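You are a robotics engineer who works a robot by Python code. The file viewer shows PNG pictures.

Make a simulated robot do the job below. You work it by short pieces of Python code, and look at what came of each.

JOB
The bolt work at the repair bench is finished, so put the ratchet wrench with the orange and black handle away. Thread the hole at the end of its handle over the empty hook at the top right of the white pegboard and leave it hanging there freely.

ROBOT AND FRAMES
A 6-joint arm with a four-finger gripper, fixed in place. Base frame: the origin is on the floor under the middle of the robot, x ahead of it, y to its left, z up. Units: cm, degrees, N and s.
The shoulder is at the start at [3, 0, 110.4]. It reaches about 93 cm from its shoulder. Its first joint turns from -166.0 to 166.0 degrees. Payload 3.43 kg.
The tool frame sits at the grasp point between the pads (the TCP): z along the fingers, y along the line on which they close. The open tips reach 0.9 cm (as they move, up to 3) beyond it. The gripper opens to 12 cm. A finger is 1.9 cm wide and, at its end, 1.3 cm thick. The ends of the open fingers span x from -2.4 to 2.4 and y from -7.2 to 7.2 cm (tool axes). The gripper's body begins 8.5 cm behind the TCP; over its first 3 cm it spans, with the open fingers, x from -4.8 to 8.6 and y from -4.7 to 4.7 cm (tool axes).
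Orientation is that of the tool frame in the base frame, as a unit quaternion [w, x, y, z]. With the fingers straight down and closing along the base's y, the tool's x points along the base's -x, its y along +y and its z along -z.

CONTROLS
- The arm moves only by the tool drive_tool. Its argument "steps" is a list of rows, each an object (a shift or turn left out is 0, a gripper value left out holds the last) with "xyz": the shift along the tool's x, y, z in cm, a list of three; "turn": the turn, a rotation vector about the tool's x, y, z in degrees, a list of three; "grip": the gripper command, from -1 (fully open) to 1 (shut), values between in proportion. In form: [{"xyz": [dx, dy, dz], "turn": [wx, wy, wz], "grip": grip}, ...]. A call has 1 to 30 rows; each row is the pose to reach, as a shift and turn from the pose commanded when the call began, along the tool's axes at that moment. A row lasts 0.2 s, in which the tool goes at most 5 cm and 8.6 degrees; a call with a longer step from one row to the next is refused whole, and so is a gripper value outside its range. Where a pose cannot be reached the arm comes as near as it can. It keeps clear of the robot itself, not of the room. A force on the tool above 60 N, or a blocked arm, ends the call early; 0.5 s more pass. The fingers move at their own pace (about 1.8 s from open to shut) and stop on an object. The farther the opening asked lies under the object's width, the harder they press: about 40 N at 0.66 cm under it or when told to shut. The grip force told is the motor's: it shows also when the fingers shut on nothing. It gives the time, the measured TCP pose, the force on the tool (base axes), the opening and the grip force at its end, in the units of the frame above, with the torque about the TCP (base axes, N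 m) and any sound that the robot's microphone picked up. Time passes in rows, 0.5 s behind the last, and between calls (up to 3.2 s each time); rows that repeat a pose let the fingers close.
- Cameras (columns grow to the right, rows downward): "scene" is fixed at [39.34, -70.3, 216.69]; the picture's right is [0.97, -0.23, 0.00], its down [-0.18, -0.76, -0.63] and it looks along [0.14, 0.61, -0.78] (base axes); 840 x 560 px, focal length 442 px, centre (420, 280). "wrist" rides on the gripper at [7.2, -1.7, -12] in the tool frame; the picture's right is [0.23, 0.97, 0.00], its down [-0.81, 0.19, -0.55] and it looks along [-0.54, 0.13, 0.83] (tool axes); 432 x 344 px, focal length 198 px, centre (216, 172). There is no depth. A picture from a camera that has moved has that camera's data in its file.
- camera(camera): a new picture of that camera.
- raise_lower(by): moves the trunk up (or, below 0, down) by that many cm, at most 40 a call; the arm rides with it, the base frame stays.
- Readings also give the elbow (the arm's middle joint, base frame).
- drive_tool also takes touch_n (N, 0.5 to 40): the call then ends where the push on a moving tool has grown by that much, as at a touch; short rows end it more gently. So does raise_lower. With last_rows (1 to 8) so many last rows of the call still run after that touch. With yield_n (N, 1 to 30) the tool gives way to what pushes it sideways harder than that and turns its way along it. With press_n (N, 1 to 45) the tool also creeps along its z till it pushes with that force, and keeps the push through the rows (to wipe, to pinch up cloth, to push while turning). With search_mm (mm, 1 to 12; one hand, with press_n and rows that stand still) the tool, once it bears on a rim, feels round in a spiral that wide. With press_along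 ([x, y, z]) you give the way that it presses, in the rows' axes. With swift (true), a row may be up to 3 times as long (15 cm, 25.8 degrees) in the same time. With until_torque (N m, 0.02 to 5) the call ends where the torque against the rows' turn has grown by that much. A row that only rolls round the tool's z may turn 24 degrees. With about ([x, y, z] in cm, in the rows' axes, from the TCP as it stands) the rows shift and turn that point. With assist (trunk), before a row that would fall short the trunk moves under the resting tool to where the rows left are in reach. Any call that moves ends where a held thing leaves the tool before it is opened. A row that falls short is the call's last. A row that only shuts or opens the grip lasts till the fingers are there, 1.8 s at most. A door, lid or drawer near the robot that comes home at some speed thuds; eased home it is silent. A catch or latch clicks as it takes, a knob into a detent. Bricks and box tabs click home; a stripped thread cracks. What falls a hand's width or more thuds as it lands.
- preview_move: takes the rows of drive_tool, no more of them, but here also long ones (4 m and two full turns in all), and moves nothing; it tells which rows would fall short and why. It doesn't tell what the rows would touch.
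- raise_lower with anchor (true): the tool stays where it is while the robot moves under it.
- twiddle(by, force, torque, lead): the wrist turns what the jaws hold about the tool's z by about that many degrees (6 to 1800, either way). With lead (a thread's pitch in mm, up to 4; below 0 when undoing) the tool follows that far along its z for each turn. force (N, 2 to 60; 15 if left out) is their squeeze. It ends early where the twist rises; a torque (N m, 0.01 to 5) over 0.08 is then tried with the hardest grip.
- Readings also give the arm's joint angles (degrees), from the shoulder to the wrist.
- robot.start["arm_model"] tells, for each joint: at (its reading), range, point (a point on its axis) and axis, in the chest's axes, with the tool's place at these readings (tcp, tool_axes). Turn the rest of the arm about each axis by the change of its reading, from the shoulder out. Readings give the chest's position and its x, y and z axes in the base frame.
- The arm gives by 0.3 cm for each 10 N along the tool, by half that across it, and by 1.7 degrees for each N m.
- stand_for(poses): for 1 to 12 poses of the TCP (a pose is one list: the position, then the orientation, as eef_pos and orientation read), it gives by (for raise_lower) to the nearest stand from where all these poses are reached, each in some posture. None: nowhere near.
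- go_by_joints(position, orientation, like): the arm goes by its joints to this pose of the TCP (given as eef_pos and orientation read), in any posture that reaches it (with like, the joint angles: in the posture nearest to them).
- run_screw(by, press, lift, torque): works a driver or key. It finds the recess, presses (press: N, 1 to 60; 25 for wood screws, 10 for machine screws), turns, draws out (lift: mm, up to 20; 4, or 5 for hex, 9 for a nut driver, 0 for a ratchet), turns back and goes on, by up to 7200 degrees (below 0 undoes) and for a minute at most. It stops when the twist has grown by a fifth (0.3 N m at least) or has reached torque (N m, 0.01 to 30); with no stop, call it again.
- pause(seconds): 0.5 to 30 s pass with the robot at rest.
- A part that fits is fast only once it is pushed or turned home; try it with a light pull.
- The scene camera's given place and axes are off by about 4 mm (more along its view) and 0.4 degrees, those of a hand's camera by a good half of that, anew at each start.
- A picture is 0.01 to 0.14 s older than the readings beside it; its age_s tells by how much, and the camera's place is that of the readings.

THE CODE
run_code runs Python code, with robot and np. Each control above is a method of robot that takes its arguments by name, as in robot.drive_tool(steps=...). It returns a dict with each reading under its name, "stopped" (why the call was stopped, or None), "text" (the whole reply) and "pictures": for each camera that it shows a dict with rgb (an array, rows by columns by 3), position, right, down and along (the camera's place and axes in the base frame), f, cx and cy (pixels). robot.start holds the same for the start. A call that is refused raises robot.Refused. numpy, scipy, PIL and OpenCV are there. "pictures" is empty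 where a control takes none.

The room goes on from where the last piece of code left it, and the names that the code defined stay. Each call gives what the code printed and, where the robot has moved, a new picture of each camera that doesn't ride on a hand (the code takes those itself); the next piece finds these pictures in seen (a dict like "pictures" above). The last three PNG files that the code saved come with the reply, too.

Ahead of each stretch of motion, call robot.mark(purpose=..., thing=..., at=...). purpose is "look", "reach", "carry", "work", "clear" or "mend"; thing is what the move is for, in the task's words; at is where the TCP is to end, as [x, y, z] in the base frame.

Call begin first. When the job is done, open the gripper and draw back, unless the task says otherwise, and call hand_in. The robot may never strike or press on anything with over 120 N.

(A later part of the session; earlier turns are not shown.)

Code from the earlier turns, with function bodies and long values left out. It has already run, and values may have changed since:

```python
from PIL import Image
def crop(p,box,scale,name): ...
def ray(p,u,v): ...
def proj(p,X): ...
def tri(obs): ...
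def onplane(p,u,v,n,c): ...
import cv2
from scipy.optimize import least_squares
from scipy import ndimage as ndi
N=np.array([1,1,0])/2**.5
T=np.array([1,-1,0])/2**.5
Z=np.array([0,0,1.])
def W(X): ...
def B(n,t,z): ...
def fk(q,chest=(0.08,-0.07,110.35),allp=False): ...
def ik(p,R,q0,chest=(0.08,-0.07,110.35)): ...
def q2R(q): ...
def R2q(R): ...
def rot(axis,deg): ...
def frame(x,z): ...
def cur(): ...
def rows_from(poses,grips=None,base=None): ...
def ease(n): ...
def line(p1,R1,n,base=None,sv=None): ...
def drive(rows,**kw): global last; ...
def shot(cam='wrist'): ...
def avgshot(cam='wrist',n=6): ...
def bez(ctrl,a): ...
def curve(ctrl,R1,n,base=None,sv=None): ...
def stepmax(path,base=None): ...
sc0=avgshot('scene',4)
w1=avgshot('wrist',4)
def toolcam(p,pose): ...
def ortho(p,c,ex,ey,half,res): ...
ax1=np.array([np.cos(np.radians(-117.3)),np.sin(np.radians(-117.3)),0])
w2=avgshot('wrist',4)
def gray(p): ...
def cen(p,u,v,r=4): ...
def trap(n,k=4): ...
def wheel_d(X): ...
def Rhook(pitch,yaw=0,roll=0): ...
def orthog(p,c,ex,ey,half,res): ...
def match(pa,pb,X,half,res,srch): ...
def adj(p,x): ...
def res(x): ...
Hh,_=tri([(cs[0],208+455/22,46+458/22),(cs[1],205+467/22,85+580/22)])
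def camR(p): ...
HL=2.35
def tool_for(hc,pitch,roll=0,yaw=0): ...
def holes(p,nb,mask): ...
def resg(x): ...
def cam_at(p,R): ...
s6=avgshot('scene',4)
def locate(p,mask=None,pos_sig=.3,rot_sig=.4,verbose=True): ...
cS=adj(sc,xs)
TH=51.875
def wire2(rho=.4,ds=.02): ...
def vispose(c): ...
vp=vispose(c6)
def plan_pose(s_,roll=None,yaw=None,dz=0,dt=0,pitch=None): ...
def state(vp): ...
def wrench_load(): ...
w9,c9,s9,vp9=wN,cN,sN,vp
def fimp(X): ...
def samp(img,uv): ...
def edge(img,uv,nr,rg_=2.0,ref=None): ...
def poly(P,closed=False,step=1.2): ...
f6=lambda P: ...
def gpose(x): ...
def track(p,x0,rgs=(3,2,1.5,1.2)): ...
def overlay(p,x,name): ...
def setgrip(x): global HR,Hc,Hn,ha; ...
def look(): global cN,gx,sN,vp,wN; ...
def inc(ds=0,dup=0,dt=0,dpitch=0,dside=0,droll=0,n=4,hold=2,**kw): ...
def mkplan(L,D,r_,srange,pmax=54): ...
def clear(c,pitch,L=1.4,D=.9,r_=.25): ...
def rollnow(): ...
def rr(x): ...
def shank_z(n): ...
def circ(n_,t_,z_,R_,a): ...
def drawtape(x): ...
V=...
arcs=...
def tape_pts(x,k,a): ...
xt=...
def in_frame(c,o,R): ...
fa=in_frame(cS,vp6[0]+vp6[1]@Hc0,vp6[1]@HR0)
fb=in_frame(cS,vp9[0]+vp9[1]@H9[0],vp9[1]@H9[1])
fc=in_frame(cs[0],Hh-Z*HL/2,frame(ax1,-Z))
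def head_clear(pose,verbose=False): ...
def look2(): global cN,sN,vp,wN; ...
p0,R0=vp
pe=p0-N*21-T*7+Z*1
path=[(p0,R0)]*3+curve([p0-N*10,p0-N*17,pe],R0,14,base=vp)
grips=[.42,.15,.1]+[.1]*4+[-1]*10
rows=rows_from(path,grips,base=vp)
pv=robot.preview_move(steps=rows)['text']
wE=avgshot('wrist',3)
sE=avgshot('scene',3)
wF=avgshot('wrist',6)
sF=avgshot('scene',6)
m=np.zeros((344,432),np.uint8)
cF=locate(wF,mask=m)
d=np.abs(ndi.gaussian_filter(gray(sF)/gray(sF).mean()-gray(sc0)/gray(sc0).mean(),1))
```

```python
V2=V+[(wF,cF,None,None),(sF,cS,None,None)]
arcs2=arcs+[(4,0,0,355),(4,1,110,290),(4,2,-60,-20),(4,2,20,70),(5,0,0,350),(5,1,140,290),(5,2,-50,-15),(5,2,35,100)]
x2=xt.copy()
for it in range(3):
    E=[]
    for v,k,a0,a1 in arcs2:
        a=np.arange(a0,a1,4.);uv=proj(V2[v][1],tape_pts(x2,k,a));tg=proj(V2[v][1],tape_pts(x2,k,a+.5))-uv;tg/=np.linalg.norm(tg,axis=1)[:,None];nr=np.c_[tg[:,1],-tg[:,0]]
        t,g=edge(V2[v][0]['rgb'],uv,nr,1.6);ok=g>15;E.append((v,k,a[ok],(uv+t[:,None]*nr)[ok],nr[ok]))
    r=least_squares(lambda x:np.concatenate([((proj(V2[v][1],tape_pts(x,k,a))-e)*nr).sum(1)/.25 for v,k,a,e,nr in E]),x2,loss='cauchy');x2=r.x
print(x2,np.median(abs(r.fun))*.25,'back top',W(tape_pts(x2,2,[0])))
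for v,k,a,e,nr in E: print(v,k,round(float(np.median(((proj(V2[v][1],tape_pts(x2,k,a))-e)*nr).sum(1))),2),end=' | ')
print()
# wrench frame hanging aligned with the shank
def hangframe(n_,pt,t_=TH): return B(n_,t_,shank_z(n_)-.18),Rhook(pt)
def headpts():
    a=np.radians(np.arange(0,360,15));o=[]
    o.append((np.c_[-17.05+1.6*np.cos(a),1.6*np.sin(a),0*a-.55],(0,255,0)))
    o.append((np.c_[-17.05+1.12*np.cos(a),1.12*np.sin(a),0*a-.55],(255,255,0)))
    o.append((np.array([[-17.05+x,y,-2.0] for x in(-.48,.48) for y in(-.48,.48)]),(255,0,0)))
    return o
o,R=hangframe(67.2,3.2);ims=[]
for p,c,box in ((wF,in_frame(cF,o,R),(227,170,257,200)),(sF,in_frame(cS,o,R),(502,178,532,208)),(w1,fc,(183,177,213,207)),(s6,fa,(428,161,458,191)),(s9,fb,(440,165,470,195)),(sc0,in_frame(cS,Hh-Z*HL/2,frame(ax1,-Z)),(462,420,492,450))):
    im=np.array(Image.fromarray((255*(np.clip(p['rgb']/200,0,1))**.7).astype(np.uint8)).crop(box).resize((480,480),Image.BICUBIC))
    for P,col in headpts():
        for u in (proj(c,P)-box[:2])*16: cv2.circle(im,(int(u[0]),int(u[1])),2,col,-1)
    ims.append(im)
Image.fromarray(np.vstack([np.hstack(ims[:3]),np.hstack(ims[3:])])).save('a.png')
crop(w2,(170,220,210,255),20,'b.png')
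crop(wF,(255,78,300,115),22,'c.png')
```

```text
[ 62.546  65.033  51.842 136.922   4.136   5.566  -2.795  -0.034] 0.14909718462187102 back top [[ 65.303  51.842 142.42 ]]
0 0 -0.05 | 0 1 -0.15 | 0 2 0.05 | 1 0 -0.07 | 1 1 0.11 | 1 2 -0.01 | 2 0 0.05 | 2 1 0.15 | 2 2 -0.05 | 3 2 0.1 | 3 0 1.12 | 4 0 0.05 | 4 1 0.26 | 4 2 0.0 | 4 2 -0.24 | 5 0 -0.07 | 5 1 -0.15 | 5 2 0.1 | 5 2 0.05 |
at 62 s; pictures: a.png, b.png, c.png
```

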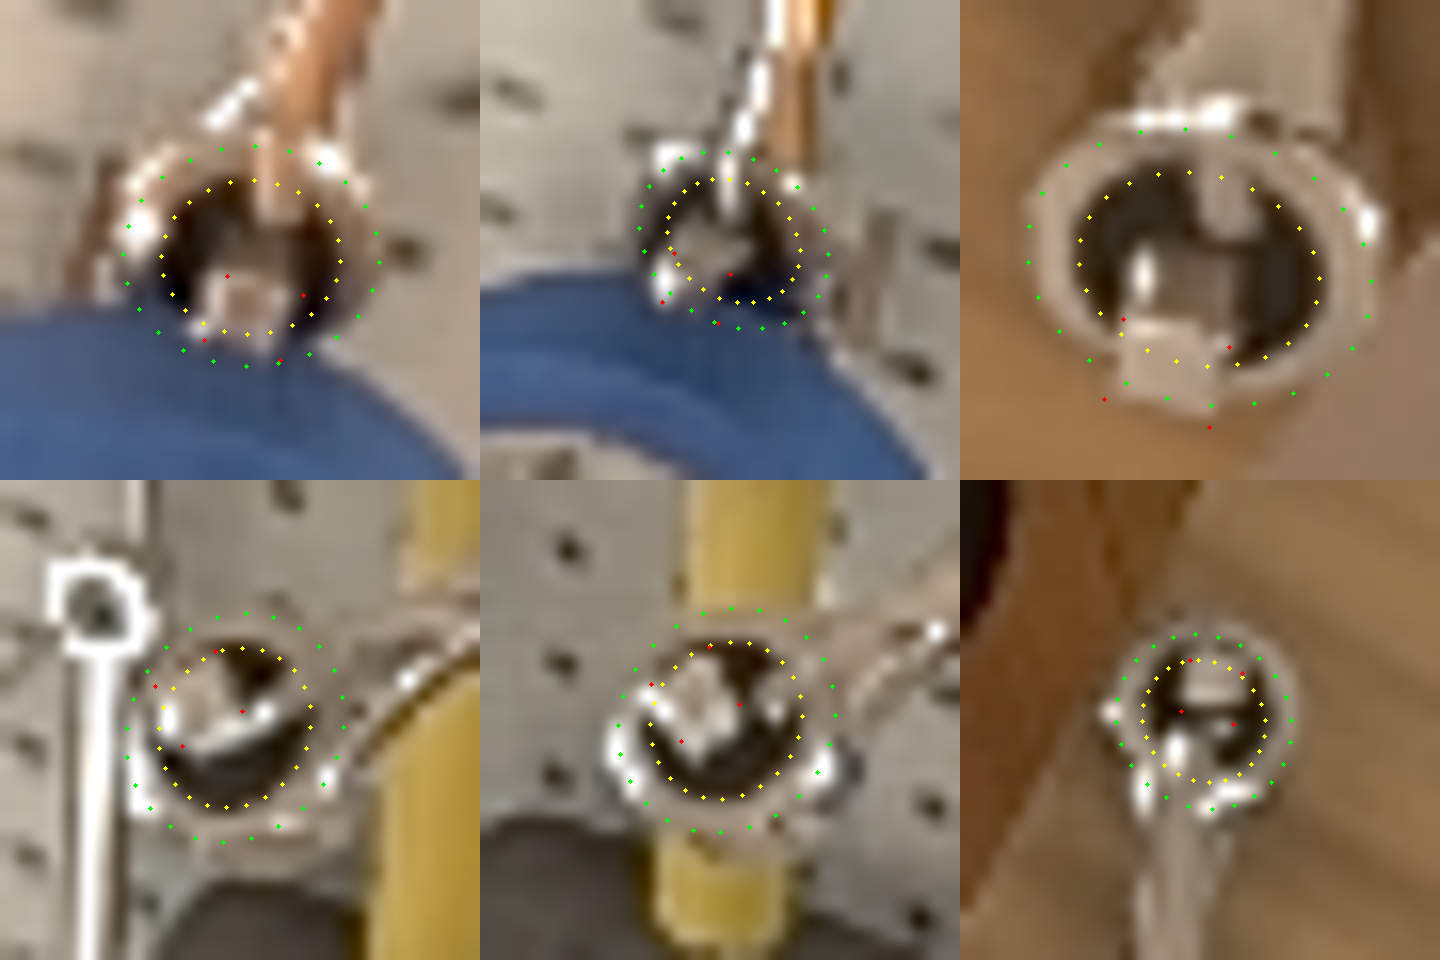

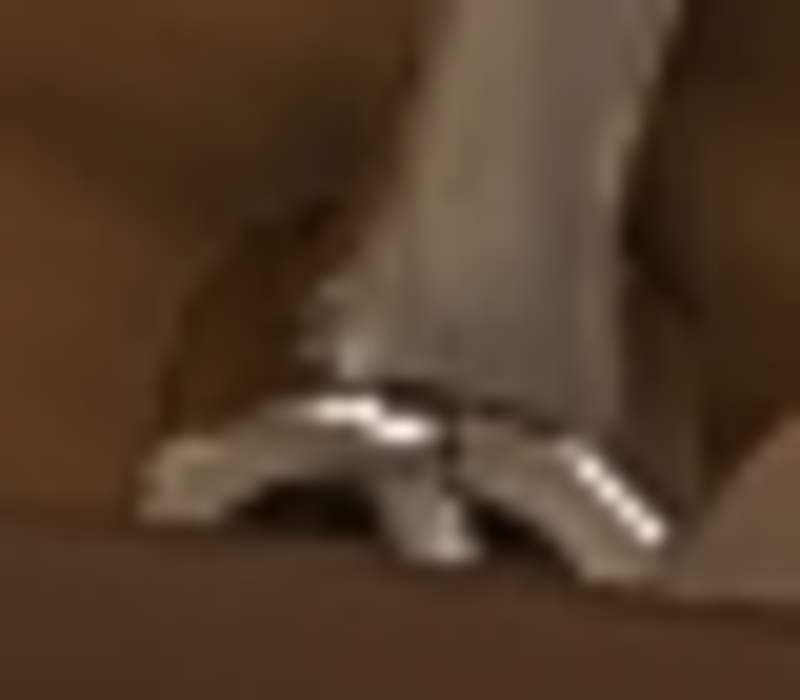

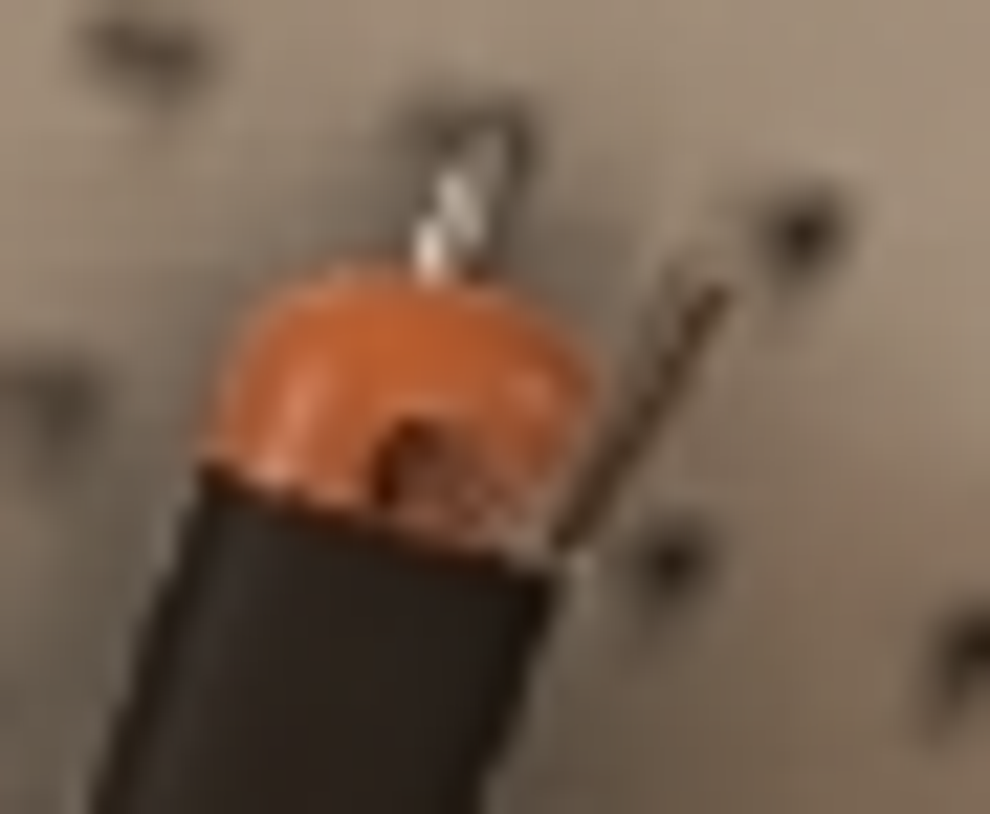

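```python
def lumedge(p,uv,nr,rg_):
    t=np.arange(-rg_,rg_+.01,.05);P=uv[:,None]+t[None,:,None]*nr[:,None];im=np.log(p['rgb'].clip(0,90)+15)
    g=(samp(im,P+.5*nr[:,None])-samp(im,P-.5*nr[:,None])).mean(-1);k=g.argmax(1);return t[k],g.max(1)*((k>0)&(k<len(t)-1))
def fitdisc(views,x0,prior=None):
    x=np.array(x0,float)
    def P(x,a): a=np.radians(a);return np.c_[x[0]+x[3]*np.cos(a),x[1]+x[3]*np.sin(a),x[2]+0*a]
    for it in range(3):
        E=[]
        for p,c,a in views:
            uv=proj(c,P(x,a));tg=proj(c,P(x,a+.5))-uv;tg/=np.linalg.norm(tg,axis=1)[:,None];nr=np.c_[tg[:,1],-tg[:,0]]
            nr*=np.sign(((uv-proj(c,x[:3]))*nr).sum(1))[:,None]
            t,g=lumedge(p,uv,nr,1.4);ok=g>.08;E.append((c,a[ok],(uv+t[:,None]*nr)[ok],nr[ok]))
        f=lambda x:np.concatenate([((proj(c,P(x,a))-e)*nr).sum(1)/.3 for c,a,e,nr in E]+([] if prior is None else [np.array([(x[0]-prior[0])/.01,(x[3]-prior[1])/.01])]))
        r=least_squares(f,x,loss='soft_l1');x=r.x
    print(x,len(r.fun),np.median(abs(r.fun))*.3,np.sqrt(np.diag(np.linalg.inv(r.jac.T@r.jac))));return x
A=np.arange(30,331,10.);A2=np.r_[np.arange(30,141,10.),np.arange(220,331,10.)];A3=np.r_[np.arange(25,121,8.),np.arange(255,336,8.)]
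xd=fitdisc([(w1,fc,A2),(s6,fa,A),(s9,fb,A),(sc0,in_frame(cS,Hh-Z*HL/2,frame(ax1,-Z)),A)],[-17.05,0,-.55,1.15])
for vs in ([(wF,in_frame(cF,o,R),A3),(sF,in_frame(cS,o,R),A3)],[(wF,in_frame(cF,o,R),A3)],[(sF,in_frame(cS,o,R),A3)]):
    xe=fitdisc(vs,xd,prior=(xd[0],xd[3]))
    low=W(o+R@(xe[:3]+[-1.2,0,0]));print('face low',low,'gap',low[0]-(65.33-.02),'pitch',3.2+np.degrees((xd[2]-xe[2])/17.05))
```

```text
[-17.106  -0.046  -0.52    1.174] 107 0.19973229296733272 [0.018 0.012 0.034 0.009]
[-17.098  -0.091  -0.778   1.201] 47 0.30273485141799394 [0.015 0.02  0.056 0.019]
face low [ 65.402  51.784 142.022] gap 0.09174254577330032 pitch 4.067609593061002
[-17.107  -0.008  -0.526   1.168] 25 0.24997798424431772 [0.01  0.028 0.078 0.012]
face low [ 65.653  51.867 141.998] gap 0.34326440166276484 pitch 3.219329113763594
[-17.106  -0.188  -0.658   1.182] 25 0.15636878259242878 [0.01  0.03  0.065 0.013]
face low [ 65.521  51.687 142.006] gap 0.21119813011651445 pitch 3.6639066807040597
at 62 s; pictures: none, as the robot has not moved
```

Request:
hand_in()

```text
Handed in.
```

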